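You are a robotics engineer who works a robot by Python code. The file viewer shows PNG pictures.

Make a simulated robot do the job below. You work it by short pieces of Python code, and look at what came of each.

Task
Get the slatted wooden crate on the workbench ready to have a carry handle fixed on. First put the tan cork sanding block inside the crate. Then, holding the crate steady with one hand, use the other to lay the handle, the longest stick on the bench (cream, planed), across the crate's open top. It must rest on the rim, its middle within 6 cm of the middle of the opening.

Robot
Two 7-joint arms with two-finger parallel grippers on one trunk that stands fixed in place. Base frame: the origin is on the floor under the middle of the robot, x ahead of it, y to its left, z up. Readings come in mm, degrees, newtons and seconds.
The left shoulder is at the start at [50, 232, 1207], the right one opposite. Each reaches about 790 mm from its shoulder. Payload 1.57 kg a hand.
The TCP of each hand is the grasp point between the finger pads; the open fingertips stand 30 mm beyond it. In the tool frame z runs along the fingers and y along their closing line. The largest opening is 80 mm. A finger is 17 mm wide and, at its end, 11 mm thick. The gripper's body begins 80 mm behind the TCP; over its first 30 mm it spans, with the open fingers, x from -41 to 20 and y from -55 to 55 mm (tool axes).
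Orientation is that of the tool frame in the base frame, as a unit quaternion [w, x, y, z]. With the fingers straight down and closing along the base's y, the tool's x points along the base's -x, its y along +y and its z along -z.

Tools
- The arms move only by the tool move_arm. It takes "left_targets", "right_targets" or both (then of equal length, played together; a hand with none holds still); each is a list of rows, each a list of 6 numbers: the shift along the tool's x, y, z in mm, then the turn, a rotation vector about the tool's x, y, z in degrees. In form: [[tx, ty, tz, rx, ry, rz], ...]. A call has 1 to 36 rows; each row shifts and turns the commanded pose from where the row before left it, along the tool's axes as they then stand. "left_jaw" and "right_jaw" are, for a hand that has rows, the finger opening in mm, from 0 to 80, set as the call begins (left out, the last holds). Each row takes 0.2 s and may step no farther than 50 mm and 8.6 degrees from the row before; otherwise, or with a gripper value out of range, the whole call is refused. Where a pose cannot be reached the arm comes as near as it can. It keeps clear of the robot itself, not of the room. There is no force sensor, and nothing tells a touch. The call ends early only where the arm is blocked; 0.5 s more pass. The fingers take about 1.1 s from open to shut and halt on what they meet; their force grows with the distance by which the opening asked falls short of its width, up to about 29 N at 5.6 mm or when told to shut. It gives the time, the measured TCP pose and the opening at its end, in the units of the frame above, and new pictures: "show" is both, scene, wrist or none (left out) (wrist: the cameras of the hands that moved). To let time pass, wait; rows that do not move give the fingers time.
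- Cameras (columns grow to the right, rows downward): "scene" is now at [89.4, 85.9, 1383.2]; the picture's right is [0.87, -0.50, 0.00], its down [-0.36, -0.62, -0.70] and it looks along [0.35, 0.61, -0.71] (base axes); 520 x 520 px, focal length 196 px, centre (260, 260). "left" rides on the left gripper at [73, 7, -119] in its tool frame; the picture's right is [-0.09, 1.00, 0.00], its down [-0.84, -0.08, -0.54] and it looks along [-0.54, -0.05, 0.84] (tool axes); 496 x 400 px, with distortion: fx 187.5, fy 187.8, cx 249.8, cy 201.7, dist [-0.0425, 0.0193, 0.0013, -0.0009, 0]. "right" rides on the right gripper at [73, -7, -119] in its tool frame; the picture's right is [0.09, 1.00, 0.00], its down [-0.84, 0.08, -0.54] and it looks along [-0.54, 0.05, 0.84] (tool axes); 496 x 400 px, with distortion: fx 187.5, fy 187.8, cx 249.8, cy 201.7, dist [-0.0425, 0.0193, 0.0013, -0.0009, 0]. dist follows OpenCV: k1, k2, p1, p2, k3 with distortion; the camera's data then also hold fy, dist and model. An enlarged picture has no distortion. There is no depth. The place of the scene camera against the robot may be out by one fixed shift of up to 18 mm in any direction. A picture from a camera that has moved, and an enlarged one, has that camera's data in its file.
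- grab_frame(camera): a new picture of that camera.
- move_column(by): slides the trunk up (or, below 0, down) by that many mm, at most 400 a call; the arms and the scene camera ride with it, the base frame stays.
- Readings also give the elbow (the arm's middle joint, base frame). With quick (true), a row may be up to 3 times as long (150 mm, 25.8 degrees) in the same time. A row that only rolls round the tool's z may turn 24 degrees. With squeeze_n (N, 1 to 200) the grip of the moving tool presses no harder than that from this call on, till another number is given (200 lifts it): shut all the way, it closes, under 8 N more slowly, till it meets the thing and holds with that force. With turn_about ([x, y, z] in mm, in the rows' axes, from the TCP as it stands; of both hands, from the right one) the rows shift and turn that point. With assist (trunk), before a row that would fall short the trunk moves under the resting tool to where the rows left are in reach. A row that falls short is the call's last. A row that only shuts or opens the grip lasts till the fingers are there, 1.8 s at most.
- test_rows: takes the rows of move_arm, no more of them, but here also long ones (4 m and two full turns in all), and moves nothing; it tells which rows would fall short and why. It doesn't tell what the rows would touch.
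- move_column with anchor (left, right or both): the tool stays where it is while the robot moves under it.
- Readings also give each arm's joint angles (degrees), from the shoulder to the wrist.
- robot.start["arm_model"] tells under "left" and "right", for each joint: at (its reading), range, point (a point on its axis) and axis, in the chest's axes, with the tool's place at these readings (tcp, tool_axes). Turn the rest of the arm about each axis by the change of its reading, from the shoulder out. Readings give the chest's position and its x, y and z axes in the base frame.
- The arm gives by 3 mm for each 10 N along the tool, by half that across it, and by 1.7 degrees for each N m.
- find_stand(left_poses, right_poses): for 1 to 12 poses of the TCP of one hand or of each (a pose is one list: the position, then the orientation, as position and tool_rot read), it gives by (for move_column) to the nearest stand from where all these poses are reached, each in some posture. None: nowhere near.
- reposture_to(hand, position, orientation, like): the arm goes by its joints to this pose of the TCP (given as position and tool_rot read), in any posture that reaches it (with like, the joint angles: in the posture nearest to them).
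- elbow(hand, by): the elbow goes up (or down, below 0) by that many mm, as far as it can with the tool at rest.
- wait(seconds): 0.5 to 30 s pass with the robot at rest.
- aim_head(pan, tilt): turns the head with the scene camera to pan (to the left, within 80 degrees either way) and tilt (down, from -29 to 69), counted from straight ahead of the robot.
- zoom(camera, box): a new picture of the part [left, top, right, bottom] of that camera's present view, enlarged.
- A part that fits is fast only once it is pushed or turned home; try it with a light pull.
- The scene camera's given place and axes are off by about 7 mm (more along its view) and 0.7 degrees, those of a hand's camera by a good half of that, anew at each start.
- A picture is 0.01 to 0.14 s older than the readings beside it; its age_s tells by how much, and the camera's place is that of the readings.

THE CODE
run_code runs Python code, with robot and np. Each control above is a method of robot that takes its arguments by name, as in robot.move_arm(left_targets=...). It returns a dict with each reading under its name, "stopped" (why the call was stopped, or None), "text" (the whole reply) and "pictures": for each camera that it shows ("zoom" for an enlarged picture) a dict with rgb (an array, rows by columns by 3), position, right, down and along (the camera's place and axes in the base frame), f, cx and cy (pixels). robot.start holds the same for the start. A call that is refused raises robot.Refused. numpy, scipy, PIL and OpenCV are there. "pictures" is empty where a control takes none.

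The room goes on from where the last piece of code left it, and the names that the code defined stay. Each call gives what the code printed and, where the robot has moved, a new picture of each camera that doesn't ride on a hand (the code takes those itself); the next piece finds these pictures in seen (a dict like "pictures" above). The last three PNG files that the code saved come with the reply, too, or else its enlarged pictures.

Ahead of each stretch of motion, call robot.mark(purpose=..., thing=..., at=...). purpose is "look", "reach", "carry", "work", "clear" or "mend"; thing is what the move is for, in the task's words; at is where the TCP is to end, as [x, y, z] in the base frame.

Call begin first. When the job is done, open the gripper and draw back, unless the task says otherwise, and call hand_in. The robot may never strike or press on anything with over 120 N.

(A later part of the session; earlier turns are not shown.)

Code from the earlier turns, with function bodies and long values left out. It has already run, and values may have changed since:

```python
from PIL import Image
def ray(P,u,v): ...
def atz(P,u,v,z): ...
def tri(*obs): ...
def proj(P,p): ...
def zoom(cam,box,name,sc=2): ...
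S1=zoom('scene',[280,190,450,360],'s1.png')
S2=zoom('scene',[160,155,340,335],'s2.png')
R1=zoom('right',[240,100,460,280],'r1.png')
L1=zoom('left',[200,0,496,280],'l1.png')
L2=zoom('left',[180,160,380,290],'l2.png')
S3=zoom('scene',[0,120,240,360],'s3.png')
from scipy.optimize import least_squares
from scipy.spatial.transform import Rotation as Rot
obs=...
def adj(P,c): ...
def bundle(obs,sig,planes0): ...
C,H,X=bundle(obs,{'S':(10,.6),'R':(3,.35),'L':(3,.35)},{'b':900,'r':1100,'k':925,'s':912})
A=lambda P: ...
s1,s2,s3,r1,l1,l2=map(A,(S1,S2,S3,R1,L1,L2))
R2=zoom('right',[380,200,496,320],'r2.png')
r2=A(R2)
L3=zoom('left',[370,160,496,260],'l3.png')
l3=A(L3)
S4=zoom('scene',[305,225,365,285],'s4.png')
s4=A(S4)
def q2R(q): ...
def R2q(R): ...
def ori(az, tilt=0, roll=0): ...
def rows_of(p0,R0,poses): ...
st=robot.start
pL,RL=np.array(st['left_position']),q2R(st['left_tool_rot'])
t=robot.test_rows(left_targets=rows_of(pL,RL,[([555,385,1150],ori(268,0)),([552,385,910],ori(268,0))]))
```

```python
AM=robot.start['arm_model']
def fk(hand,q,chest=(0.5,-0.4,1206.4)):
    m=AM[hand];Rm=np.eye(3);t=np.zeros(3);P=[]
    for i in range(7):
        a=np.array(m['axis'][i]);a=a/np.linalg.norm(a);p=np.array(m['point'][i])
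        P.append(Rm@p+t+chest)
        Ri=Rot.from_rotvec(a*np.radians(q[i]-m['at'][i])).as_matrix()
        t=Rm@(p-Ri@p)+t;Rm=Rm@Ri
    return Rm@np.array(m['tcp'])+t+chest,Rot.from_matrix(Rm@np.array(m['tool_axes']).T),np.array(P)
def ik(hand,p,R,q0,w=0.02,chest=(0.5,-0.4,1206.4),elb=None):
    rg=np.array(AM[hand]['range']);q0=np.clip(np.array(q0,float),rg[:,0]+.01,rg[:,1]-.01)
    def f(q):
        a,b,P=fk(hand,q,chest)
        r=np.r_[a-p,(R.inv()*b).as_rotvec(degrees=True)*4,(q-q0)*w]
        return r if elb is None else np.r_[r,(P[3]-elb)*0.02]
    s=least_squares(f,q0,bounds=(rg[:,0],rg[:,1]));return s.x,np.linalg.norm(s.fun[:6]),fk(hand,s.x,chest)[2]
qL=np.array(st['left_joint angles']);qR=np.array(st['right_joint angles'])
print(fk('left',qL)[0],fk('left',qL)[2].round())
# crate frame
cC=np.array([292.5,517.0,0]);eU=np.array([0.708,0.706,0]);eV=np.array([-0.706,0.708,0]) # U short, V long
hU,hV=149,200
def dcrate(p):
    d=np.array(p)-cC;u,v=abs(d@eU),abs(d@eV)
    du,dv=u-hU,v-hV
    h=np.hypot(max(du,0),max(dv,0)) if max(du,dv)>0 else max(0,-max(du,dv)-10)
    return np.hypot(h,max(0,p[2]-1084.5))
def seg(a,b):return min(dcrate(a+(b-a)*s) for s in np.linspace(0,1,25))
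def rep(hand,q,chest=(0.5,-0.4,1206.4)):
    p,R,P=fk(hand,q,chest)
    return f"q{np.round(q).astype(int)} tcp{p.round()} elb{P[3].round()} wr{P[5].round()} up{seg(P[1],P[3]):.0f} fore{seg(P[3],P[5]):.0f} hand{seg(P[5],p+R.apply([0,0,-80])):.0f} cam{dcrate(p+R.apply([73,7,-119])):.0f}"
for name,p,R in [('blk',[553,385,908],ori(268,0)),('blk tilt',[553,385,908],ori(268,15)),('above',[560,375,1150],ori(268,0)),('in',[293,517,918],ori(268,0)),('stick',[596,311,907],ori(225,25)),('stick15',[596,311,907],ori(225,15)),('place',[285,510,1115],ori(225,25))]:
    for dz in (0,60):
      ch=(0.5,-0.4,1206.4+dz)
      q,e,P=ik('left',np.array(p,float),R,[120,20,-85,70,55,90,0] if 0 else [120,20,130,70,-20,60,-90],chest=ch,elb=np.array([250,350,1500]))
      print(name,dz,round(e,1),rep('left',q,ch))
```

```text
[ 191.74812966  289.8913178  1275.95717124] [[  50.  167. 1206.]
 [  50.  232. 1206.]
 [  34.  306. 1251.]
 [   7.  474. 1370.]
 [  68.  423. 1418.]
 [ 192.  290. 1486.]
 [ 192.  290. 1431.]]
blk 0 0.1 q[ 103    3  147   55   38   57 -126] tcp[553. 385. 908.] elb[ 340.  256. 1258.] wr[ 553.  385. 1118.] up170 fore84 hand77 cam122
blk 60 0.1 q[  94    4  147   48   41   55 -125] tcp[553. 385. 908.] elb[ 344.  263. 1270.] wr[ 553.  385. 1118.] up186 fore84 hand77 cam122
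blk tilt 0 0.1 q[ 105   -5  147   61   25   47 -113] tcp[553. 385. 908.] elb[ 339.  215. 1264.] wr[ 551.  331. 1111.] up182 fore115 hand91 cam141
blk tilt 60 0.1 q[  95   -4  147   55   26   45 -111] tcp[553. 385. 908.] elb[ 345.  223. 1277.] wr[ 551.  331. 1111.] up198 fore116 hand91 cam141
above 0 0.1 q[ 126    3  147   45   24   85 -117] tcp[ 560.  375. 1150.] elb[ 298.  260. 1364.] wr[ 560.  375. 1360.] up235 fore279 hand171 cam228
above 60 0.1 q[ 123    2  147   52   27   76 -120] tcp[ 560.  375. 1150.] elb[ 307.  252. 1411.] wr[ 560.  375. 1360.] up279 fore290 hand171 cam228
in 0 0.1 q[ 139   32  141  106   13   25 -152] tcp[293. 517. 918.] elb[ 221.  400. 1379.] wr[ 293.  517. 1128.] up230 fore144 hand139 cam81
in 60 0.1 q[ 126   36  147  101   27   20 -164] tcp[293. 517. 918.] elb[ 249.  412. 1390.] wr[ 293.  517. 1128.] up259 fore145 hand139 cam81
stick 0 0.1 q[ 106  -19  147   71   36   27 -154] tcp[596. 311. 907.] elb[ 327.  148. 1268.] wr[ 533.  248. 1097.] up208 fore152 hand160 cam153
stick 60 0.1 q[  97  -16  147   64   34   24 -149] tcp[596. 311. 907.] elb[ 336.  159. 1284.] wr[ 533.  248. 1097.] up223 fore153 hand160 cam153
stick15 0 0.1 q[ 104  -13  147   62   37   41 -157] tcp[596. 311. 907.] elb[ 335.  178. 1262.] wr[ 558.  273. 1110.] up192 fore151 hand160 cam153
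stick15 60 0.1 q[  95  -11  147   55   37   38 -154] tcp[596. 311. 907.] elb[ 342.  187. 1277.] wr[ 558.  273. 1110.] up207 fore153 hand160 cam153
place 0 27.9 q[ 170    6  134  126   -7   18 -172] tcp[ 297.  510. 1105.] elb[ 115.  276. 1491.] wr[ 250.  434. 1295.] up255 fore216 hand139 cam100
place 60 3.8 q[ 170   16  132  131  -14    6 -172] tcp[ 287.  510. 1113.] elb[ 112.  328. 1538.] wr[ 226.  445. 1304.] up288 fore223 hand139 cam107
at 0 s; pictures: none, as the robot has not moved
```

```python
for name,p,R in [('blk',[553,385,908],ori(268,0)),('blk tilt',[553,385,908],ori(268,15)),('above',[560,375,1150],ori(268,0)),('in',[293,517,918],ori(268,0)),('in225',[293,517,918],ori(225,0)),('in2',[340,470,918],ori(268,0)),('over',[340,470,1150],ori(268,0)),('stick',[596,311,907],ori(225,25)),('stick15',[596,311,907],ori(225,15)),('stick0',[596,311,907],ori(225,0)),('place',[285,510,1115],ori(225,25)),('place',[285,510,1115],ori(225,15))]:
    for dz in (0,):
      ch=(0.5,-0.4,1206.4+dz)
      q,e,P=ik('left',np.array(p,float),R,[110,30,-130,70,-20,60,-90],chest=ch,elb=np.array([250,450,1500]))
      print(name,dz,round(e,1),rep('left',q,ch))
q1,e,P=ik('left',np.array([560,375,1150.]),ori(268,0),[110,30,-130,70,-20,60,-90],elb=np.array([250,450,1500]))
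for s in np.linspace(0,1,11):print(rep('left',qL+(q1-qL)*s))
```

```text
blk 0 0.2 q[ 103   34 -147   55  -47   60  -88] tcp[553. 385. 908.] elb[ 299.  386. 1249.] wr[ 553.  385. 1118.] up153 fore73 hand77 cam122
blk tilt 0 0.1 q[ 105   30 -147   61  -66   61  -71] tcp[553. 385. 908.] elb[ 308.  368. 1256.] wr[ 551.  331. 1111.] up159 fore89 hand91 cam141
above 0 0.1 q[ 126   28 -147   45  -42   90  -92] tcp[ 560.  375. 1150.] elb[ 275.  362. 1347.] wr[ 560.  375. 1360.] up216 fore263 hand171 cam228
in 0 0.0 q[ -33  139  -35  106  -18   25 -127] tcp[293. 517. 918.] elb[ 183.  432. 1378.] wr[ 293.  517. 1128.] up230 fore143 hand139 cam81
in225 0 0.0 q[ -32  138  -34  106  -23   26 -166] tcp[293. 517. 918.] elb[ 176.  438. 1376.] wr[ 293.  517. 1128.] up230 fore143 hand139 cam66
in2 0 0.2 q[ 113   90 -128  105  -94   75  -76] tcp[340. 470. 918.] elb[  70.  526. 1201.] wr[ 340.  470. 1128.] up117 fore100 hand123 cam78
over 0 0.3 q[ 169   81 -147   99  -77  110  -77] tcp[ 340.  470. 1150.] elb[  78.  521. 1259.] wr[ 340.  470. 1360.] up170 fore175 hand191 cam200
stick 0 0.1 q[ 106   23 -147   71  -85   48  -87] tcp[596. 311. 907.] elb[ 320.  337. 1266.] wr[ 533.  248. 1097.] up168 fore110 hand160 cam153
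stick15 0 0.2 q[ 104   23 -147   62  -65   50 -106] tcp[596. 311. 907.] elb[ 322.  335. 1259.] wr[ 557.  273. 1110.] up163 fore113 hand160 cam153
stick0 0 0.3 q[  97   20 -147   40  -40   65 -130] tcp[596. 311. 907.] elb[ 331.  320. 1226.] wr[ 596.  311. 1117.] up138 fore107 hand160 cam153
place 0 0.2 q[  23  147  -40  127  -69   43 -127] tcp[ 285.  510. 1115.] elb[ -29.  403. 1433.] wr[ 222.  447. 1305.] up255 fore224 hand140 cam108
place 0 0.2 q[  16  147  -38  119  -52   49 -142] tcp[ 285.  510. 1115.] elb[-1.000e+00  4.020e+02  1.442e+03] wr[ 247.  472. 1318.] up255 fore245 hand153 cam130
q[  21  123   32  121  -30  111 -133] tcp[ 192.  290. 1276.] elb[   7.  474. 1370.] wr[ 192.  290. 1486.] up249 fore297 hand284 cam336
q[  31  113   14  114  -32  108 -129] tcp[ 220.  320. 1275.] elb[   4.  500. 1320.] wr[ 215.  385. 1475.] up230 fore245 hand268 cam314
q[  42  104   -4  106  -33  106 -125] tcp[ 255.  347. 1260.] elb[  19.  518. 1271.] wr[ 248.  464. 1434.] up191 fore192 hand243 cam285
q[  52   94  -21   98  -34  104 -121] tcp[ 298.  359. 1231.] elb[  50.  526. 1230.] wr[ 296.  512. 1375.] up147 fore147 hand214 cam253
q[  63   85  -39   91  -35  102 -117] tcp[ 345.  352. 1195.] elb[  92.  524. 1203.] wr[ 354.  524. 1315.] up118 fore118 hand176 cam228
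q[  73   76  -57   83  -36  100 -112] tcp[ 391.  329. 1156.] elb[ 140.  513. 1191.] wr[ 415.  506. 1266.] up108 fore110 hand117 cam194
q[  84   66  -75   75  -38   98 -108] tcp[ 430.  299. 1119.] elb[ 187.  493. 1197.] wr[ 469.  470. 1235.] up114 fore122 hand80 cam154
q[  94   57  -93   68  -39   96 -104] tcp[ 464.  280. 1088.] elb[ 229.  467. 1219.] wr[ 512.  431. 1226.] up131 fore140 hand83 cam144
q[ 105   47 -111   60  -40   94 -100] tcp[ 495.  285. 1073.] elb[ 259.  435. 1254.] wr[ 542.  402. 1240.] up156 fore159 hand103 cam160
q[ 115   38 -129   52  -41   92  -96] tcp[ 529.  318. 1087.] elb[ 275.  400. 1299.] wr[ 560.  385. 1284.] up186 fore205 hand125 cam188
q[ 126   28 -147   45  -42   90  -92] tcp[ 560.  375. 1150.] elb[ 275.  362. 1347.] wr[ 560.  375. 1360.] up216 fore263 hand171 cam228
at 0 s; pictures: none, as the robot has not moved
```

```python
def fkfast(hand):
    m=AM[hand];ax=[np.array(a)/np.linalg.norm(a) for a in m['axis']];pt=[np.array(p) for p in m['point']]
    Ks=[np.array([[0,-a[2],a[1]],[a[2],0,-a[0]],[-a[1],a[0],0]]) for a in ax];K2=[k@k for k in Ks]
    at=np.array(m['at']);tcp=np.array(m['tcp']);TA=np.array(m['tool_axes']).T;I=np.eye(3)
    def f(q,chest):
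        Rm=I;t=np.array(chest,float);P=[];Ax=[];th=np.radians(np.array(q)-at)
        for i in range(7):
            P.append(Rm@pt[i]+t);Ax.append(Rm@ax[i])
            Ri=I+np.sin(th[i])*Ks[i]+(1-np.cos(th[i]))*K2[i]
            t=Rm@(pt[i]-Ri@pt[i])+t;Rm=Rm@Ri
        return Rm@tcp+t,Rm@TA,np.array(P),np.array(Ax)
    return f
FK={h:fkfast(h) for h in('left','right')}
CH=np.array([0.5,-0.4,1206.4])
def jac(hand,q,ch):
    p,Rm,P,Ax=FK[hand](q,ch)
    return p,Rm,P,np.vstack([np.cross(Ax,p-P).T,Ax.T*200])
def ikd(hand,p,R,q,ch,it=30,lim=True):
    rg=np.array(AM[hand]['range']);q=np.array(q,float);Rt=R.as_matrix()
    for _ in range(it):
        a,Rm,P,J=jac(hand,q,ch)
        e=np.r_[p-a,Rot.from_matrix(Rt@Rm.T).as_rotvec()*200]
        if np.linalg.norm(e)<.2:break
        if np.linalg.norm(e)>60:e*=60/np.linalg.norm(e)
        free=np.ones(7,bool)
        for k in range(3):
            Jf=J*free;dq=np.degrees(Jf.T@np.linalg.solve(Jf@Jf.T+25*np.eye(6),e))
            bad=lim&(((q<=rg[:,0]+1e-6)&(dq<0))|((q>=rg[:,1]-1e-6)&(dq>0)))
            if not bad.any():break
            free&=~bad
        q=q+dq
        if lim:q=np.clip(q,rg[:,0],rg[:,1])
    return q,np.linalg.norm(e)
rng=np.random.default_rng(0)
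def sols(hand,p,R,ch,n=120):
    rg=np.array(AM[hand]['range']);out=[]
    for _ in range(n):
        q,e=ikd(hand,np.array(p,float),R,rng.uniform(rg[:,0],rg[:,1]),ch,it=50)
        if e<.5:out.append(q)
    return out
def show(hand,name,p,R,dz=0):
    ch=CH+[0,0,dz];S=sols(hand,p,R,ch);print('==',name,p,dz,len(S))
    for br in(0,1):
        T=[q for q in S if (q[1]>90)==br and (hand=='right' or True)]
        T=[q for q in T if (q[2]<0 if br==0 else True)]
        T.sort(key=lambda q:FK[hand](q,ch)[2][3][2])
        for q in ([T[-1],T[int(len(T)*.75)],T[len(T)//2]] if T else []):print('  ',br,rep(hand,q,ch))
for dz in (0,60):
  show('left','in',[330,480,918],ori(268),dz)
  show('left','over',[330,480,1150],ori(268),dz)
  show('left','place short',[300,510,1115],ori(225,20),dz)
  show('left','place long',[310,500,1115],ori(315,20),dz)
```

```text
== in [330, 480, 918] 0 84
   1 q[ -40  147  -28  106   -9   24 -126] tcp[330. 480. 918.] elb[ 219.  402. 1379.] wr[ 330.  480. 1128.] up230 fore144 hand137 cam81
   1 q[ -5  99 -18 106 -87  65 -78] tcp[330. 480. 918.] elb[  73.  523. 1246.] wr[ 330.  480. 1128.] up159 fore120 hand137 cam81
   1 q[ 55  92 -71 106 -93  74 -78] tcp[330. 480. 918.] elb[  60.  527. 1208.] wr[ 330.  480. 1128.] up124 fore102 hand137 cam81
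== over [330, 480, 1150] 0 80
   0 q[ 170   85 -145  100  -80  114  -78] tcp[ 330.  480. 1150.] elb[  73.  524. 1242.] wr[ 330.  480. 1360.] up156 fore158 hand200 cam202
   0 q[ 167   85 -142  100  100 -114  102] tcp[ 330.  480. 1150.] elb[  74.  524. 1240.] wr[ 330.  480. 1360.] up154 fore156 hand200 cam202
   0 q[ 164   85 -138  100  -80  115  -78] tcp[ 330.  480. 1150.] elb[  75.  524. 1239.] wr[ 330.  480. 1360.] up152 fore154 hand200 cam202
   1 q[  0 147 -24 100 148 -69  73] tcp[ 330.  480. 1150.] elb[  70.  400. 1448.] wr[ 330.  480. 1360.] up255 fore307 hand200 cam202
   1 q[  8 127 -11 100 126 -83  89] tcp[ 330.  480. 1150.] elb[  45.  469. 1382.] wr[ 330.  480. 1360.] up247 fore288 hand200 cam202
   1 q[  5  99  17 100 -77 109 -79] tcp[ 330.  480. 1150.] elb[  65.  521. 1261.] wr[ 330.  480. 1360.] up173 fore176 hand200 cam202
== place short [300, 510, 1115] 0 87
   1 q[ 16 147 -37 121 122 -45  45] tcp[ 300.  510. 1115.] elb[1.000e+00 4.020e+02 1.442e+03] wr[ 249.  459. 1312.] up255 fore238 hand154 cam121
   1 q[  19  143  -36  121  -63   49 -132] tcp[ 300.  510. 1115.] elb[  -8.  417. 1429.] wr[ 249.  459. 1312.] up255 fore238 hand154 cam121
   1 q[  56  114  -44  121  -88   85 -122] tcp[ 300.  510. 1115.] elb[ -31.  506. 1279.] wr[ 249.  459. 1312.] up212 fore208 hand154 cam121
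== place long [310, 500, 1115] 0 78
   1 q[-10 147 -18 103 131 -72 133] tcp[ 310.  500. 1115.] elb[ 112.  397. 1443.] wr[ 361.  449. 1312.] up254 fore246 hand174 cam130
   1 q[-10 147 -18 103 -49  72 -47] tcp[ 310.  500. 1115.] elb[ 111.  398. 1442.] wr[ 361.  449. 1312.] up254 fore246 hand174 cam130
   1 q[ -4 125  -4 103 -68  92 -35] tcp[ 310.  500. 1115.] elb[  83.  473. 1373.] wr[ 361.  449. 1312.] up238 fore246 hand174 cam130
== in [330, 480, 918] 60 79
   0 q[ 118   87 -147  101   86  -62  103] tcp[330. 480. 918.] elb[  83.  525. 1265.] wr[ 330.  480. 1128.] up181 fore128 hand137 cam81
   0 q[ 113   87 -141  101  -95   62  -77] tcp[330. 480. 918.] elb[  82.  525. 1263.] wr[ 330.  480. 1128.] up178 fore127 hand137 cam81
   0 q[ 56  88 -82 101  83 -65 103] tcp[330. 480. 918.] elb[  77.  525. 1252.] wr[ 330.  480. 1128.] up168 fore123 hand137 cam81
   1 q[ -54  147  -25  101    9   18 -141] tcp[330. 480. 918.] elb[ 257.  401. 1393.] wr[ 330.  480. 1128.] up260 fore144 hand137 cam81
   1 q[ -54  147  -25  101   10   18 -142] tcp[330. 480. 918.] elb[ 258.  399. 1392.] wr[ 330.  480. 1128.] up260 fore144 hand137 cam81
   1 q[-51 140 -21 101 163 -19  61] tcp[330. 480. 918.] elb[ 235.  425. 1392.] wr[ 330.  480. 1128.] up260 fore144 hand137 cam81
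== over [330, 480, 1150] 60 84
   1 q[ -7 147 -28 105 149 -56  71] tcp[ 330.  480. 1150.] elb[  97.  400. 1505.] wr[ 330.  480. 1360.] up288 fore308 hand200 cam202
   1 q[ -2 139 -24 105 139 -61  80] tcp[ 330.  480. 1150.] elb[  78.  429. 1484.] wr[ 330.  480. 1360.] up288 fore308 hand200 cam202
   1 q[ 12 113 -13 105 112 -85  97] tcp[ 330.  480. 1150.] elb[  46.  505. 1378.] wr[ 330.  480. 1360.] up270 fore288 hand200 cam202
== place short [300, 510, 1115] 60 82
   1 q[   4  147  -41  124  -64   29 -129] tcp[ 300.  510. 1115.] elb[  48.  403. 1507.] wr[ 249.  459. 1312.] up288 fore238 hand154 cam121
   1 q[   8  144  -40  124  -69   33 -125] tcp[ 300.  510. 1115.] elb[  34.  417. 1496.] wr[ 249.  459. 1312.] up288 fore238 hand154 cam121
   1 q[ 50 116 -52 124  86 -71  62] tcp[ 300.  510. 1115.] elb[ -31.  503. 1350.] wr[ 249.  459. 1312.] up273 fore237 hand154 cam121
== place long [310, 500, 1115] 60 86
   0 q[ 152   84 -147  106  -93  111  -28] tcp[ 310.  500. 1115.] elb[  85.  523. 1296.] wr[ 361.  449. 1312.] up209 fore211 hand174 cam130
   0 q[ 151   84 -146  106   87 -111  152] tcp[ 310.  500. 1115.] elb[  85.  523. 1295.] wr[ 361.  449. 1312.] up208 fore211 hand174 cam130
   0 q[ 111   86 -103  106   84 -115  152] tcp[ 310.  500. 1115.] elb[  88.  524. 1276.] wr[ 361.  449. 1312.] up191 fore191 hand174 cam130
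   1 q[-18 147 -21 106 -49  61 -44] tcp[ 310.  500. 1115.] elb[ 144.  398. 1492.] wr[ 361.  449. 1312.] up288 fore246 hand174 cam130
   1 q[-16 141 -17 106 124 -66 140] tcp[ 310.  500. 1115.] elb[ 130.  421. 1478.] wr[ 361.  449. 1312.] up288 fore246 hand174 cam130
   1 q[-12 129 -11 106 -67  77 -34] tcp[ 310.  500. 1115.] elb[ 107.  462. 1442.] wr[ 361.  449. 1312.] up284 fore246 hand174 cam130
at 0 s; pictures: none, as the robot has not moved
```

```python
from scipy.interpolate import PchipInterpolator
from scipy.spatial.transform import Slerp
ch=CH+[0,0,60]
best=[]
for tgt,t in [([565,350,1200],20),([560,360,1200],10),([540,350,1200],20)]:
    S=[q for q in sols('left',tgt,ori(268,t),ch,80) if q[1]<90 and q[2]<0 and q[5]>0]
    S.sort(key=lambda q:q[2])
    for q in (S[0],S[len(S)//3],S[len(S)//2]):
        path=[fk('left',qL+(q-qL)*s,ch) for s in np.linspace(0,1,21)]
        print(rep('left',q,ch),'| minz',round(min(a[0][2] for a in path)),'min elbow z',round(min(a[2][3][2] for a in path)))
def sim(hand,q,way,ch,n=12,pr=4):
    p0,R0,_=fk(hand,q,ch)
    for p,R in way:
        p=np.array(p,float);sl=Slerp([0,1],Rot.concatenate([R0,R]))
        for k in range(1,n+1):
            q,e=ikd(hand,p0+(p-p0)*k/n,sl(k/n),q,ch)
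            if k%pr==0:print(round(e,1),rep(hand,q,ch))
        p0,R0=p,R
    return q
q0,e=ikd('left',np.array([565,350,1200.]),ori(268,20),[125,35,-140,60,-60,90,-80],ch)
way=[([553,383,908],ori(268,25)),([560,370,1150],ori(268,25)),([345,515,1150],ori(268,25)),([345,515,918],ori(268,25)),([345,515,1150],ori(268,25)),([580,310,1150],ori(225,20)),([600,315,905],ori(225,20)),([600,315,1150],ori(225,20)),([303,527,1150],ori(225,20)),([303,527,1115],ori(225,20))]
print(rep('left',q0,ch));q=sim('left',q0,way,ch,pr=6)
```

```text
q[ 127   21 -147   56  -58   86  -77] tcp[ 565.  350. 1200.] elb[ 282.  328. 1421.] wr[ 562.  278. 1397.] up276 fore328 hand230 cam271 | minz 1109 min elbow z 1247
q[ 123   26 -134   56  -70   92  -75] tcp[ 565.  350. 1200.] elb[ 285.  348. 1402.] wr[ 562.  278. 1397.] up267 fore316 hand230 cam271 | minz 1125 min elbow z 1249
q[ 118   29 -120   56  -81   97  -73] tcp[ 565.  350. 1200.] elb[ 289.  361. 1382.] wr[ 562.  278. 1397.] up257 fore298 hand230 cam271 | minz 1137 min elbow z 1249
q[ 128   26 -147   54  -51   86  -83] tcp[ 560.  360. 1200.] elb[ 274.  350. 1418.] wr[ 559.  324. 1407.] up273 fore328 hand223 cam271 | minz 1123 min elbow z 1251
q[ 126   27 -142   54  -55   87  -82] tcp[ 560.  360. 1200.] elb[ 275.  356. 1412.] wr[ 559.  324. 1407.] up270 fore325 hand223 cam271 | minz 1128 min elbow z 1251
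q[ 124   30 -134   54  -62   91  -80] tcp[ 560.  360. 1200.] elb[ 276.  367. 1400.] wr[ 559.  324. 1407.] up265 fore317 hand223 cam271 | minz 1137 min elbow z 1253
q[ 132   25 -147   67  -60   85  -73] tcp[ 540.  350. 1200.] elb[ 263.  347. 1436.] wr[ 537.  278. 1397.] up279 fore331 hand221 cam260 | minz 1126 min elbow z 1254
q[ 118   36 -114   67  -85  101  -68] tcp[ 540.  350. 1200.] elb[ 275.  389. 1376.] wr[ 537.  278. 1397.] up253 fore293 hand221 cam260 | minz 1155 min elbow z 1254
q[109  38 -98  67 -96 108 -68] tcp[ 540.  350. 1200.] elb[ 283.  396. 1345.] wr[ 537.  278. 1397.] up236 fore265 hand221 cam259 | minz 1163 min elbow z 1250
q[ 125   24 -140   56  -64   89  -76] tcp[ 565.  350. 1200.] elb[ 284.  339. 1412.] wr[ 562.  278. 1397.] up271 fore322 hand230 cam271
0.0 q[ 114   27 -145   66  -71   72  -65] tcp[ 559.  366. 1054.] elb[ 302.  354. 1360.] wr[ 556.  286. 1248.] up246 fore213 hand123 cam175
0.0 q[  94   23 -147   56  -76   59  -61] tcp[553. 383. 908.] elb[ 326.  338. 1270.] wr[ 550.  294. 1098.] up185 fore104 hand102 cam153
0.0 q[ 111   27 -146   66  -74   70  -63] tcp[ 556.  376. 1029.] elb[ 307.  353. 1348.] wr[ 553.  288. 1219.] up239 fore190 hand110 cam162
0.0 q[ 123   26 -143   63  -70   83  -70] tcp[ 560.  370. 1150.] elb[ 286.  350. 1400.] wr[ 557.  281. 1340.] up266 fore285 hand180 cam220
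0.0 q[ 140   51 -147   94  -84   86  -64] tcp[ 452.  442. 1150.] elb[ 189.  453. 1404.] wr[ 449.  354. 1340.] up266 fore257 hand138 cam148
0.0 q[ 159   86 -147  112 -106  108  -73] tcp[ 345.  515. 1150.] elb[  78.  525. 1291.] wr[ 342.  426. 1340.] up205 fore207 hand188 cam162
0.0 q[ 137   88 -147  113 -115   91  -66] tcp[ 345.  515. 1034.] elb[  78.  525. 1272.] wr[ 342.  426. 1224.] up187 fore167 hand129 cam82
0.0 q[ 111   76 -147  105 -120   67  -52] tcp[345. 515. 918.] elb[ 131.  515. 1279.] wr[ 342.  426. 1108.] up193 fore94 hand94 cam77
0.0 q[ 130   88 -139  113 -115   91  -66] tcp[ 345.  515. 1034.] elb[  78.  526. 1270.] wr[ 342.  426. 1224.] up185 fore167 hand129 cam82
0.0 q[ 141   87 -128  112 -107  109  -74] tcp[ 345.  515. 1150.] elb[  80.  525. 1283.] wr[ 342.  426. 1340.] up198 fore199 hand188 cam162
0.0 q[ 129   60 -127  100  -94   90  -80] tcp[ 462.  412. 1150.] elb[ 183.  478. 1360.] wr[ 432.  338. 1344.] up246 fore261 hand140 cam151
0.0 q[ 117   36 -119   74  -86   80 -101] tcp[ 580.  310. 1150.] elb[ 277.  391. 1369.] wr[ 529.  259. 1347.] up249 fore274 hand205 cam209
0.0 q[ 104   35 -123   72  -92   67  -96] tcp[ 590.  312. 1028.] elb[ 298.  385. 1315.] wr[ 539.  262. 1225.] up217 fore184 hand156 cam151
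0.0 q[  88   28 -125   58  -94   54  -96] tcp[600. 315. 905.] elb[ 318.  354. 1244.] wr[ 549.  264. 1102.] up162 fore100 hand160 cam153
0.0 q[ 103   33 -123   68  -91   67  -98] tcp[ 600.  315. 1028.] elb[ 302.  379. 1312.] wr[ 549.  264. 1225.] up215 fore185 hand161 cam156
0.0 q[ 114   33 -119   67  -85   79 -105] tcp[ 600.  315. 1150.] elb[ 288.  378. 1363.] wr[ 549.  264. 1347.] up247 fore272 hand213 cam216
0.0 q[ 132   69 -125  105  -95   86 -103] tcp[ 451.  421. 1150.] elb[ 147.  501. 1338.] wr[ 401.  370. 1347.] up235 fore254 hand141 cam153
0.0 q[ 145  109 -115  119 -109  110 -129] tcp[ 303.  527. 1150.] elb[  13.  516. 1197.] wr[ 252.  476. 1347.] up123 fore123 hand189 cam159
0.0 q[ 144  111 -117  120 -111  108 -129] tcp[ 303.  527. 1133.] elb[   6.  513. 1190.] wr[ 252.  476. 1330.] up120 fore120 hand176 cam142
0.0 q[ 143  113 -119  121 -113  105 -129] tcp[ 303.  527. 1115.] elb[  -0.  510. 1183.] wr[ 252.  476. 1312.] up117 fore117 hand165 cam125
at 0 s; pictures: none, as the robot has not moved
```

```python
tgt=np.array([556,352,1215.]);Rt=ori(268,22)
q0,e=ikd('left',tgt,Rt,[118,32,-118,60,-83,100,-72],ch)
for s_ in np.linspace(0,1,9):print(rep('left',qL+(q0-qL)*s_,ch))
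def state(r):
    global st
    st=r
    print('stopped',r['stopped'],'clock',r['clock'],'chest',r['chest position'])
    for h in('left','right'):print(h,r[h+'_position'],r[h+'_tool_rot'],'gap',r[h+'_finger_gap'],'q',r[h+'_joint angles'],'elb',r[h+'_elbow'])
robot.mark(purpose='reach',thing='tan cork sanding block',at=[553,383,908])
r=robot.move_column(by=60);state(r)
try:
    r=robot.reposture_to(hand='left',position=tgt.tolist(),orientation=[float(v) for v in R2q(Rt)],like=[float(v) for v in q0]);state(r);print(r['text'])
except robot.Refused as ex:print('refused',ex)
La=robot.grab_frame(camera='left')['pictures']['left']
Image.fromarray(La['rgb']).resize((992,800),Image.LANCZOS).save('la.png')
```

```text
q[  21  123   32  121  -30  111 -133] tcp[ 192.  290. 1336.] elb[   7.  474. 1430.] wr[ 192.  290. 1546.] up288 fore355 hand342 cam392
q[  33  111   14  114  -37  109 -125] tcp[ 230.  336. 1331.] elb[   6.  505. 1370.] wr[ 212.  393. 1533.] up274 fore292 hand324 cam366
q[  45  100   -5  106  -44  108 -118] tcp[ 275.  372. 1303.] elb[  30.  522. 1314.] wr[ 251.  469. 1488.] up231 fore232 hand292 cam331
q[  58   88  -24   98  -50  107 -110] tcp[ 330.  381. 1260.] elb[  75.  526. 1272.] wr[ 312.  503. 1431.] up188 fore188 hand260 cam297
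q[  70   77  -43   90  -57  106 -102] tcp[ 386.  363. 1215.] elb[ 132.  515. 1252.] wr[ 385.  489. 1382.] up169 fore170 hand200 cam267
q[ 82  65 -62  82 -64 104 -95] tcp[ 436.  332. 1177.] elb[ 190.  492. 1257.] wr[ 454.  441. 1355.] up174 fore179 hand160 cam228
q[ 94  54 -80  74 -70 103 -87] tcp[ 479.  310. 1153.] elb[ 240.  457. 1285.] wr[ 506.  377. 1351.] up195 fore209 hand159 cam221
q[107  42 -99  67 -77 102 -79] tcp[ 519.  317. 1159.] elb[ 273.  415. 1330.] wr[ 539.  317. 1368.] up226 fore251 hand188 cam241
q[ 119   31 -118   59  -84  100  -72] tcp[ 556.  352. 1215.] elb[ 284.  367. 1386.] wr[ 553.  273. 1410.] up258 fore302 hand239 cam276
stopped None clock 1.3 chest [0.5, -0.3, 1267.3]
left [191.3, 290.9, 1336.7] [-0.001, 0.0, 1.0, 0.0] gap 80.0 q [20.8, 122.6, 32.3, 121.5, -30.5, 110.6, -132.9] elb [5.6, 473.7, 1430.8]
right [345.3, 51.9, 1294.4] [0.0, -0.001, 1.0, 0.001] gap 80.2 q [126.0, 2.0, -86.1, 79.2, -55.1, 100.4, -98.2] elb [288.9, -224.4, 1442.3]
stopped None clock 5.9 chest [0.3, -0.6, 1266.8]
left [556.9, 351.4, 1216.3] [0.138, -0.682, 0.706, 0.133] gap 80.0 q [118.0, 31.0, -115.5, 58.6, -85.5, 101.6, -71.6] elb [285.0, 367.3, 1382.4]
right [343.7, 50.2, 1295.6] [0.0, -0.001, 1.0, 0.001] gap 80.2 q [125.9, 2.0, -85.8, 79.0, -55.2, 100.7, -98.1] elb [282.8, -222.1, 1439.1]
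clock: 5.9
left_position: [556.9, 351.4, 1216.3]
left_tool_rot: [0.138, -0.682, 0.706, 0.133]
left_finger_gap: 80.0
left_joint angles: [118.0, 31.0, -115.5, 58.6, -85.5, 101.6, -71.6]
left_elbow: [285.0, 367.3, 1382.4]
right_position: [343.7, 50.2, 1295.6]
right_tool_rot: [0.0, -0.001, 1.0, 0.001]
right_finger_gap: 80.2
right_joint angles: [125.9, 2.0, -85.8, 79.0, -55.2, 100.7, -98.1]
right_elbow: [282.8, -222.1, 1439.1]
trunk travel left (down, up): [-435.0, 8.0]
chest position: [0.3, -0.6, 1266.8]
chest axes: [[1.0, 0.0, 0.0], [0.0, 1.0, 0.0002], [0.0, -0.0002, 1.0]]
head pan, tilt: [60.1, 45.6]
at 6 s; pictures: scene, la.png
```

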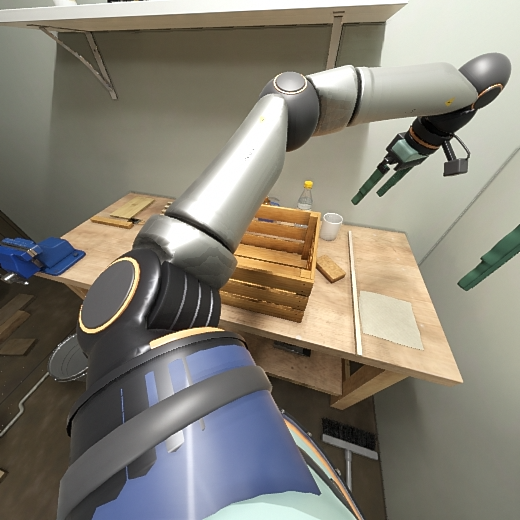

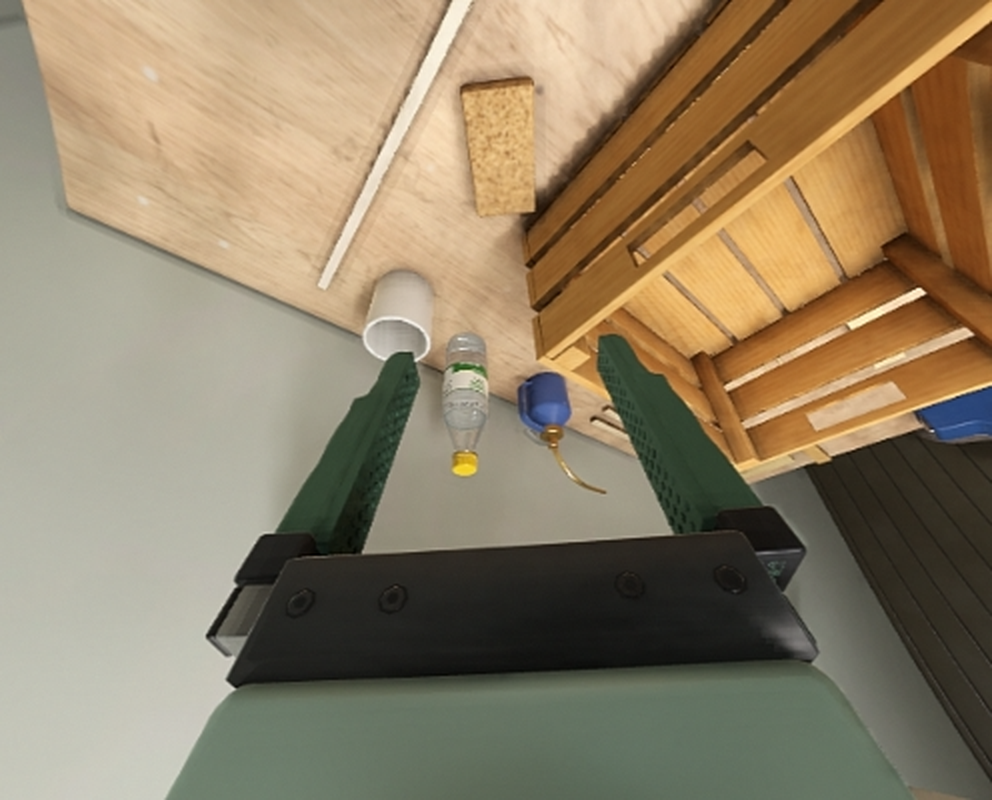

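```python
M1=zoom('left',[205,25,315,125],'m1.png');M1['id']='M'
M2=zoom('left',[130,0,370,200],'m2.png');M2['id']='M'
M3=zoom('left',[300,30,496,250],'m3.png');M3['id']='M'
for n in X: print(n,proj(M1,X[n]).round(),proj(M2,X[n]).round(),proj(M3,X[n]).round())
```

```text
paintspot [1824. -887.] [1209. -352.] [ 731. -429.]
knot [548. 158.] [562. 179.] [140.  55.]
crate_bot_near_right [1599. -555.] [1095. -183.] [ 627. -275.]
crate_top_near_right [2674. -492.] [1641. -151.] [1124. -246.]
crate_top_far_right [ 540. 1213.] [557. 714.] [136. 543.]
crate_top_far_left [1333. 1638.] [960. 930.] [503. 740.]
post_fl_inner_top [1373. 1591.] [980. 906.] [522. 718.]
post_fl_inner_bot [1170. 1178.] [877. 696.] [428. 527.]
nail [2589. -341.] [1597.  -75.] [1085. -176.]
nail2 [2376. -369.] [1489.  -89.] [ 986. -189.]
blk_top_near [536. 120.] [555. 159.] [135.  37.]
blk_top_right [249. 170.] [410. 184.] [ 2. 60.]
blk_top_far [317. 663.] [445. 435.] [ 34. 288.]
blk_top_left [530. 638.] [553. 422.] [132. 277.]
blk_bot_near [504. 121.] [539. 160.] [120.  38.]
paper_nl [  796. -1830.] [ 688. -830.] [ 255. -865.]
paper_fl [ 137. -319.] [353. -64.] [ -50. -166.]
paper_nr [ -773. -5745.] [ -109. -2817.] [ -471. -2676.]
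paper_fr [ -912. -1543.] [-179. -685.] [-535. -732.]
spot2 [-1039. -3247.] [ -244. -1549.] [ -594. -1520.]
spot3 [-1000.  -200.] [-224.   -3.] [-576. -111.]
spot4 [128. 470.] [349. 337.] [-54. 199.]
stick_near_top [ 1610. -3130.] [ 1101. -1490.] [  632. -1466.]
stick_far_top [-279.  928.] [142. 569.] [-242.  411.]
at 6 s; pictures: m1.png, m2.png, m3.png
```

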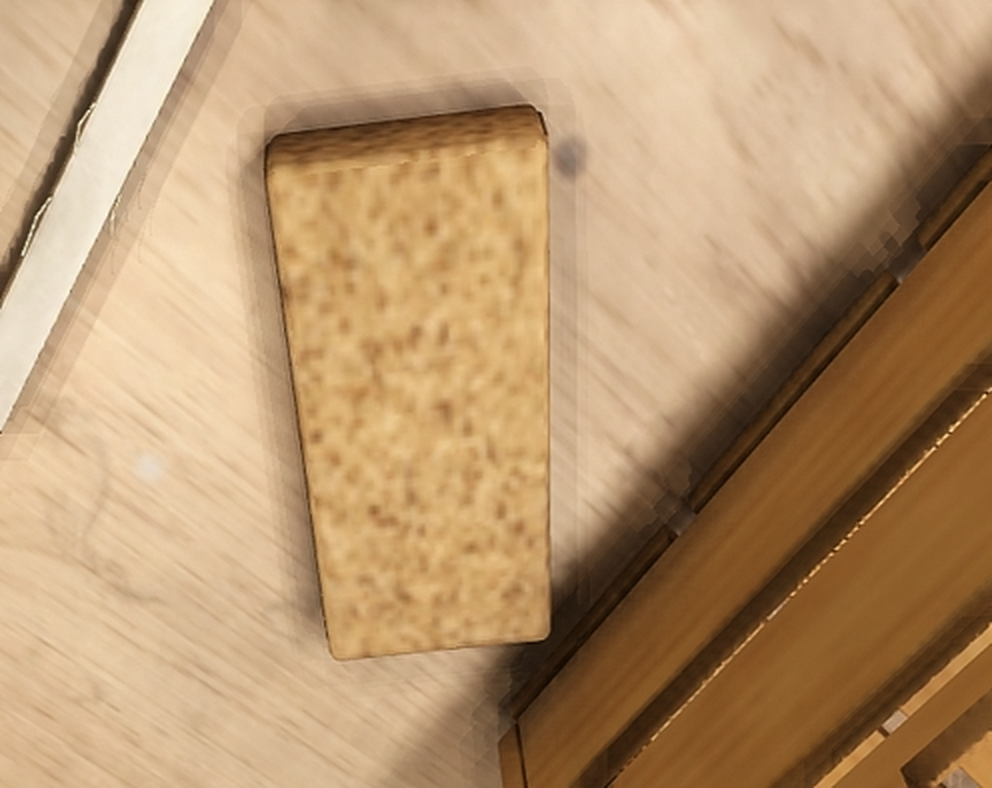

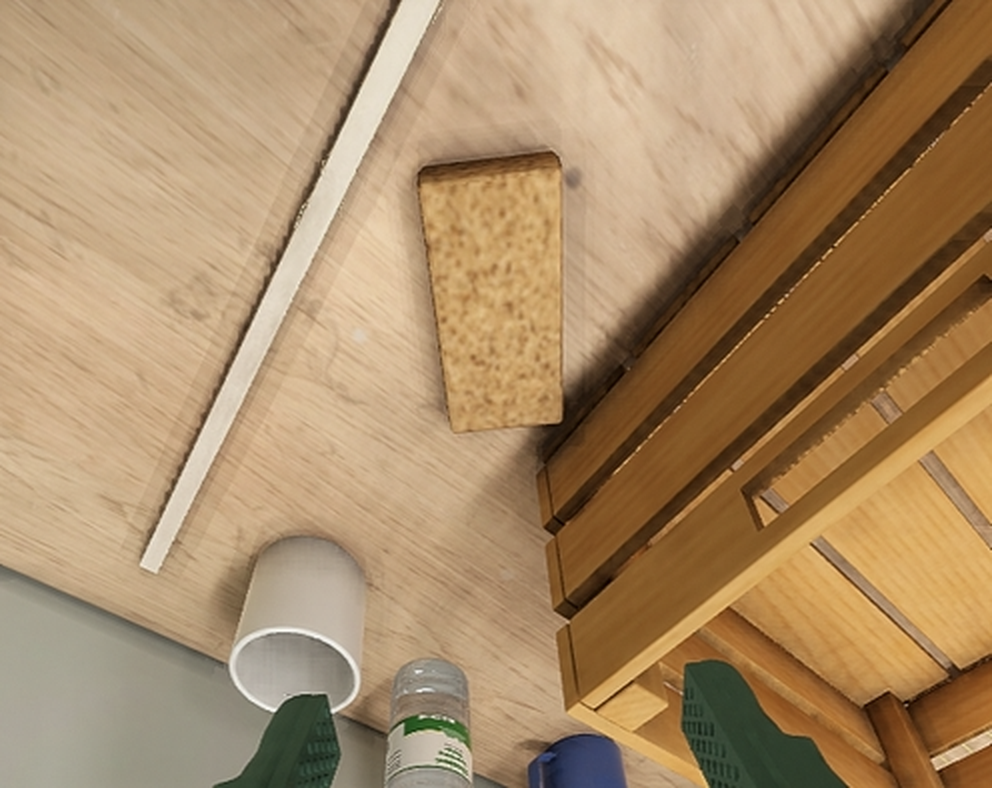

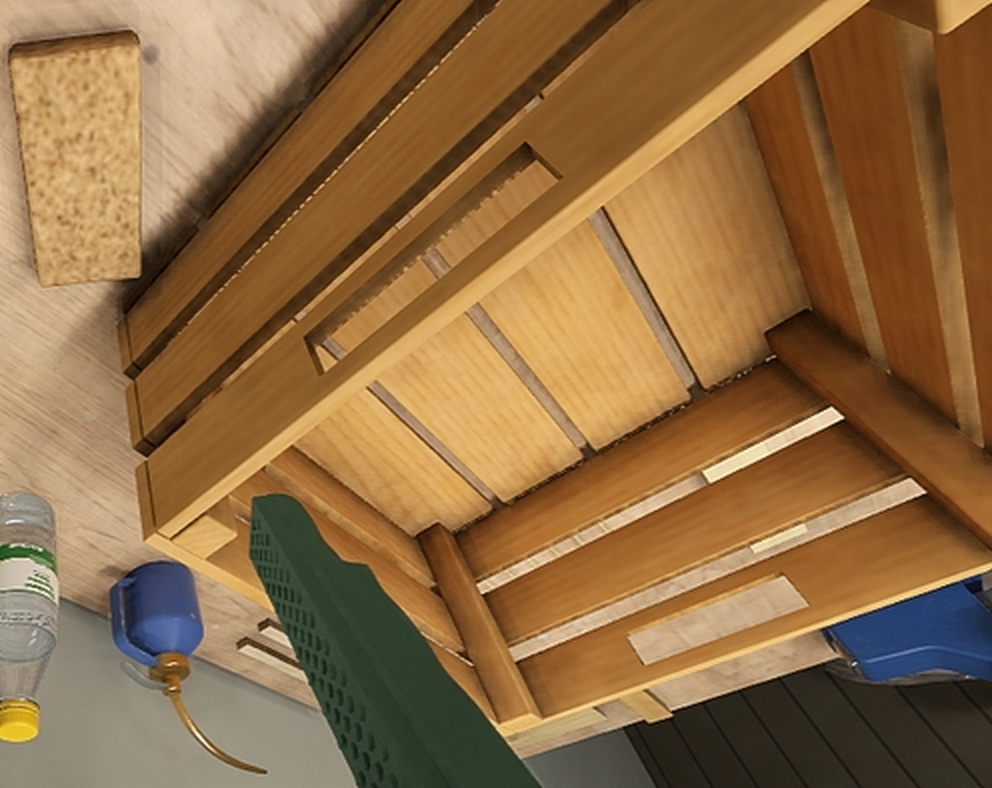

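```python
def adj2(P,c):
    B=np.c_[P['right'],P['down'],P['along']];Q=dict(P)
    Q['position']=np.array(P['position'])+B@c[:3]
    B2=B@Rot.from_rotvec(np.radians(c[3:])).as_matrix()
    Q['right'],Q['down'],Q['along']=B2.T;return Q
for P in(M1,M2,M3):P['id']='L'
S4['id']='S'
adj=adj2
o=obs
o['knot'][1].append((M1,568,157));o['knot'][1].append((S4,465,814))
o['spot4'][1].append((M1,149,467))
o['crate_top_near_right']=('r',[(S4,256,693),(R1,717,211),(L2,331,297)])
o['crate_top_far_right'][1].append((M2,565,711))
o['blk_top_near']=('k',[(S4,572,742),(M1,547,143)])
o['blk_top_right']=('k',[(S4,812,632),(R1,430,502),(L2,455,436),(M1,267,176)])
o['blk_top_far']=('k',[(S4,425,307),(R1,579,518),(M1,332,661)])
o['blk_top_left']=('k',[(R1,620,447),(M1,550,640)])
o['blk_bot_near']=('b',[(S4,538,828),(R1,451,411),(M1,532,104)])
o['stick_far_top'][1].append((M2,149,571))
o['post_fl_inner_bot'][1].append((M3,438,523))
o['post_fl_inner_top'][1].append((M3,531,715))
C,H,X=bundle(o,{'S':(10,.6),'R':(3,.35),'L':(3,.35)},{'b':875,'r':1084,'k':902,'s':890})
```

```text
S [-6.6 -2.8 12.2 -0.2 -0.1 -0.2]
R [ 0.2 -2.  -1.2  0.2  0.1 -0.2]
L [ 0.6 -0.1 -1.6 -0.2 -0.  -0.1]
{'b': np.float64(880.5), 'r': np.float64(1086.8), 'k': np.float64(906.8), 's': np.float64(894.6)}
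paintspot [300.2 243.4 880.4] [1.2, 1.0, 0.7]
knot [508.8 349.7 880.4] [0.5, 1.0, 0.8, 0.2]
crate_bot_near_right [326.5 271.9 894.5] [4.1, 1.1, 1.6]
crate_top_near_right [ 326.2  272.1 1086.7] [10.0, 0.4, 1.6]
crate_top_far_right [ 534.9  479.9 1086.7] [1.3, 1.0, 2.2]
crate_top_far_left [ 253.5  759.  1086.8] [0.0]
post_fl_inner_top [ 255.2  717.9 1087.1] [2.5, 0.3, 0.9]
post_fl_inner_bot [256.2 718.8 892.5] [2.6, 1.1, 1.0]
nail [ 311.5  284.3 1074.7] [0.7, 0.1, 0.8]
nail2 [ 311.8  284.1 1048.6] [1.4, 0.5, 1.6]
blk_top_near [515.8 339.7 906.9] [2.7, 0.5]
blk_top_right [576.4 337.5 906.8] [3.5, 1.3, 2.6, 1.9]
blk_top_far [579.9 445.3 906.8] [1.6, 0.9, 0.7]
blk_top_left [519.6 447.  906.9] [1.4, 1.9]
blk_bot_near [517.  339.5 880.7] [4.9, 2.4, 1.4]
paper_nl [470.7 162.1 880.5] [1.0, 1.2, 1.6]
paper_fl [582.3 268.6 882.4] [0.3, 0.3]
paper_nr [578.3  46.3 877.9] [0.0, 0.0]
paper_fr [688.4 153.6 880.8] [1.5, 0.6, 0.9]
spot2 [641.5  90.5 880.5] [1.0, 0.4, 0.7]
spot3 [805.6 257.3 880.5] [0.7, 1.4, 0.7]
spot4 [622.1 400.8 880.5] [0.7, 0.2, 0.2]
stick_near_top [405.5 123.8 894.6] [0.7, 0.4]
stick_far_top [794.4 514.7 894.6] [0.4, 2.7, 1.5]
at 6 s; pictures: none, as the robot has not moved
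```

```python
cmd={h:(np.array(st[h+'_position'],float),q2R(st[h+'_tool_rot'])) for h in('left','right')}
from scipy.ndimage import gaussian_filter1d
def plan(p0,R0,way,step=42,rstep=7,n=None,blend=25,ease=(0.25,0.3)):
    P=[np.array(p0,float)]+[np.array(w[0],float) for w in way];Rs=Rot.concatenate([R0]+[w[1] for w in way])
    d=[max(np.linalg.norm(P[i+1]-P[i]),np.degrees((Rs[i].inv()*Rs[i+1]).magnitude())*step/rstep,1e-3) for i in range(len(way))]
    s=np.r_[0,np.cumsum(d)];u=np.linspace(0,s[-1],max(int(s[-1]),20)+1)
    pp=np.c_[[np.interp(u,s,[p[k] for p in P]) for k in range(3)]].T
    rv=(R0.inv()*Slerp(s,Rs)(np.clip(u,0,s[-1]))).as_rotvec()
    Y=np.c_[pp,rv]
    if blend and len(way)>1:
        m=len(Y)-1;E=np.vstack([2*Y[0]-Y[:0:-1],Y,2*Y[-1]-Y[-2::-1]]);Y=gaussian_filter1d(E,blend,axis=0,mode='nearest')[m:2*m+1]
    tt=np.linspace(0,1,400);v=np.minimum(1,np.minimum(.25+.75*tt/ease[0],.15+.85*(1-tt)/ease[1]));c=np.r_[0,np.cumsum((v[1:]+v[:-1])/2)]
    if n is None:n=max(2,int(np.ceil(s[-1]/step/v.mean())))
    uu=np.interp(np.arange(1,n+1)/n,tt,c/c[-1])*s[-1]
    Z=np.c_[[np.interp(uu,u,Y[:,k]) for k in range(6)]].T
    out=[(z[:3],R0*Rot.from_rotvec(z[3:])) for z in Z];out[-1]=(P[-1],Rs[len(way)]);return out
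def pred(hand,poses,every=3):
    q=np.array(st[hand+'_joint angles']);ch=np.array(st['chest position'])
    for i,(p,R) in enumerate(poses):
        q,e=ikd(hand,p,R,q,ch)
        if i%every==every-1 or i==len(poses)-1:print(i,round(e,1),rep(hand,q,ch))
def go(left=None,right=None,test=False,**kw):
    a={}
    for h,ps in(('left',left),('right',right)):
        if ps is not None:a[h+'_targets']=rows_of(*cmd[h],ps)
    t=robot.test_rows(**a)
    if test or 'would fall short' in t['text']:print('TEST',t['text']);return None
    r=robot.move_arm(**a,**kw);state(r)
    for h,ps in(('left',left),('right',right)):
        if ps is not None:
            cmd[h]=(np.array(ps[-1][0],float),ps[-1][1])
            print(h,'err',(np.array(r[h+'_position'])-cmd[h][0]).round(1),(cmd[h][1].inv()*q2R(r[h+'_tool_rot'])).as_rotvec(degrees=True).round(1))
    return r
cmd['left']=(tgt,Rt)
Rb=ori(268.4,25)
ps=plan(*cmd['left'],[([547,350,975],Rb)])
full=ps+plan(*ps[-1],[([547.5,377,917],Rb)])
pred('left',full);go(left=full,test=True)
r=go(left=ps,show='wrist')
N1=zoom('left',[170,60,350,260],'n1.png');N1['id']='L'
for n in X:
    if n.startswith('blk') or n in('knot','spot4'):print(n,proj(adj(N1,C['L']),X[n]).round())
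```

```text
2 0.0 q[ 111   34 -118   67  -89   93  -64] tcp[ 553.  351. 1128.] elb[ 290.  383. 1349.] wr[ 550.  269. 1322.] up239 fore252 hand170 cam214
5 0.0 q[ 100   34 -122   69  -94   82  -56] tcp[ 548.  350. 1014.] elb[ 303.  380. 1300.] wr[ 546.  263. 1205.] up207 fore168 hand122 cam173
8 0.0 q[  92   32 -123   64  -96   75  -56] tcp[547. 364. 945.] elb[ 309.  373. 1263.] wr[ 545.  275. 1135.] up179 fore116 hand111 cam163
9 0.0 q[  88   31 -124   60  -97   71  -58] tcp[547. 377. 917.] elb[ 310.  371. 1246.] wr[ 545.  288. 1107.] up165 fore93 hand102 cam154
TEST every row is in reach
stopped None clock 8.0 chest [-0.6, -0.9, 1263.2]
left [546.1, 348.3, 976.6] [0.156, -0.679, 0.702, 0.151] gap 80.0 q [96.2, 31.9, -123.0, 67.2, -94.7, 78.4, -54.8] elb [309.6, 373.2, 1281.2]
right [343.7, 50.5, 1295.5] [0.001, -0.001, 1.0, 0.001] gap 80.2 q [126.1, 1.9, -85.7, 78.7, -55.1, 101.0, -98.3] elb [287.0, -221.6, 1439.5]
left err [-0.9 -1.7  1.6] [ 0.1 -0.1  0.3]
knot [586. 231.]
blk_top_near [573. 264.]
blk_top_right [316. 287.]
blk_top_far [389. 539.]
blk_top_left [555. 526.]
blk_bot_near [556. 199.]
spot4 [240. 412.]
at 8 s; pictures: scene, n1.png
```

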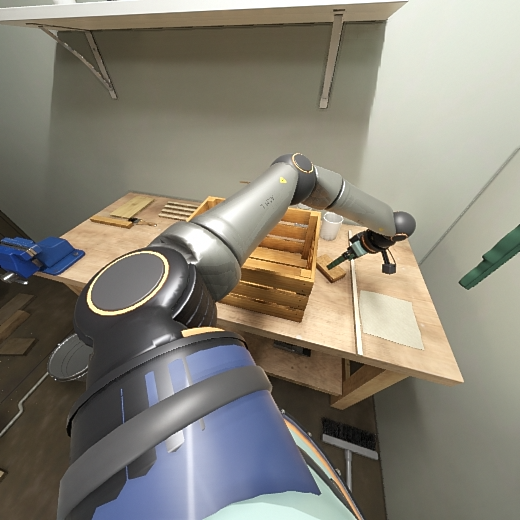

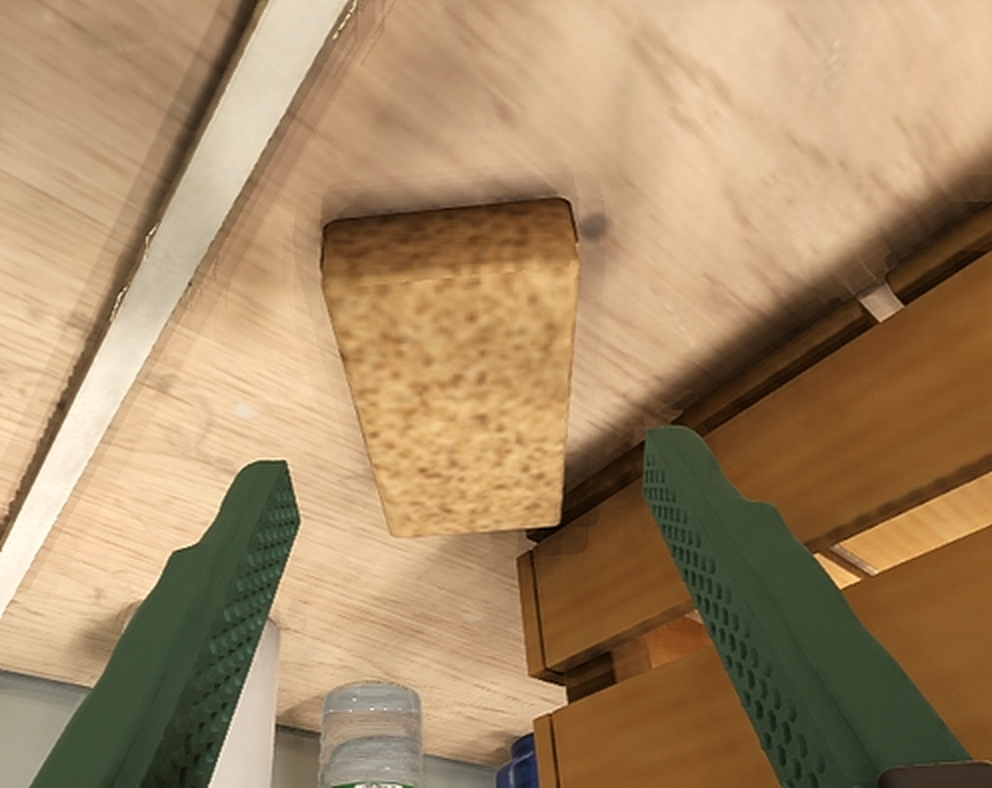

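```python
o['knot'][1].append((N1,592,227));o['spot4'][1].append((N1,244,410))
o['blk_top_near'][1].append((N1,579,262));o['blk_top_right'][1].append((N1,325,290));o['blk_top_far'][1].append((N1,391,539));o['blk_top_left'][1].append((N1,561,525))
C,H,X=bundle(o,{'S':(10,.6),'R':(3,.35),'L':(3,.35)},{'b':880,'r':1086,'k':906,'s':894})
n1=adj(N1,C['L']);p=np.array(st['left_position']);R=q2R(st['left_tool_rot'])
for y in(-40,40):
    print([proj(n1,p+R.apply([x,y,30])).round() for x in(8.5,-8.5)],[proj(N1,p+R.apply([x,y,30])).round() for x in(8.5,-8.5)])
```

```text
S [-6.8 -1.9 11.5 -0.2 -0.1 -0. ]
R [-0.8 -3.4 -1.4  0.2  0.1  0. ]
L [-1.3 -0.3 -1.5 -0.1  0.1  0.2]
{'b': np.float64(879.4), 'r': np.float64(1086.8), 'k': np.float64(906.7), 's': np.float64(894.8)}
paintspot [299.3 243.5 879.4] [0.9, 0.7, 0.5]
knot [508.3 349.2 879.3] [0.3, 0.6, 2.0, 1.6, 0.6]
crate_bot_near_right [325.6 271.8 894. ] [4.0, 1.0, 1.5]
crate_top_near_right [ 325.4  271.2 1086.7] [9.8, 0.5, 1.7]
crate_top_far_right [ 535.4  479.2 1086.6] [1.5, 1.2, 2.6]
crate_top_far_left [ 254.7  761.3 1086.8] [0.0]
post_fl_inner_top [ 256.3  718.9 1087.3] [2.0, 0.5, 1.9]
post_fl_inner_bot [256.3 718.9 893.7] [2.7, 1.5, 1.6]
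nail [ 310.7  283.5 1074.8] [0.8, 0.3, 1.1]
nail2 [ 311.   283.4 1048.6] [1.5, 0.4, 1.4]
blk_top_near [515.5 339.1 906.6] [1.8, 0.8, 0.2]
blk_top_right [575.5 337.2 906.8] [5.5, 2.4, 3.5, 3.7, 2.2]
blk_top_far [579.9 444.4 906.6] [1.0, 1.3, 0.4, 0.5]
blk_top_left [519.  446.1 906.7] [1.5, 2.4, 0.8]
blk_bot_near [516.6 339.1 879.6] [5.7, 2.5, 1.5]
paper_nl [469.7 161.6 879.5] [1.0, 1.2, 1.3]
paper_fl [581.4 267.8 881.6] [0.3, 0.2]
paper_nr [577.   45.4 876.5] [0.1, 0.1]
paper_fr [687.6 152.4 879.3] [1.6, 0.5, 1.1]
spot2 [640.   89.4 879.4] [1.0, 0.4, 0.6]
spot3 [804.8 255.9 879.4] [0.8, 1.4, 0.7]
spot4 [621.7 400.  879.3] [0.3, 0.7, 1.2, 0.8]
stick_near_top [403.7 123.2 894.8] [0.6, 0.5]
stick_far_top [793.3 512.8 894.8] [0.3, 2.0, 1.0]
[array([286., 460.]), array([301., 525.])] [array([280., 459.]), array([296., 525.])]
[array([642., 430.]), array([639., 498.])] [array([640., 429.]), array([637., 498.])]
at 8 s; pictures: none, as the robot has not moved
```

```python
robot.mark(purpose='reach',thing='tan cork sanding block',at=[547.5,378,916])
Rb=ori(268.1,25)
r=go(left=plan(*cmd['left'],[([547.7,379,915.5],Rb)],step=28))
r=robot.move_arm(left_targets=[[0]*6],left_jaw=0,squeeze_n=22,show='wrist');state(r)
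Image.fromarray(r['pictures']['left']['rgb']).resize((992,800),Image.LANCZOS).save('g.png')
```

```text
stopped None clock 9.1 chest [-4.8, -2.0, 1264.7]
left [551.9, 374.5, 937.1] [0.179, -0.683, 0.696, 0.13] gap 79.1 q [90.8, 33.3, -123.7, 63.7, -98.8, 70.6, -54.7] elb [305.5, 382.0, 1258.0]
right [338.8, 48.4, 1295.7] [0.003, -0.001, 1.0, 0.002] gap 80.2 q [126.0, 1.9, -85.8, 78.9, -55.2, 100.9, -98.2] elb [289.2, -222.4, 1439.5]
left err [ 4.2 -4.5 21.6] [ 3.3 -0.3 -1.6]
stopped None clock 14.3 chest [-3.0, -2.7, 1264.6]
left [556.2, 377.9, 939.8] [0.18, -0.682, 0.695, 0.138] gap 25.5 q [90.7, 32.6, -123.6, 61.8, -98.4, 71.4, -55.9] elb [306.1, 377.0, 1254.1]
right [341.8, 48.8, 1296.9] [0.003, -0.001, 1.0, 0.002] gap 80.2 q [126.1, 1.9, -85.7, 78.7, -55.1, 101.0, -98.3] elb [289.5, -224.1, 1437.2]
at 15 s; pictures: scene, g.png
```

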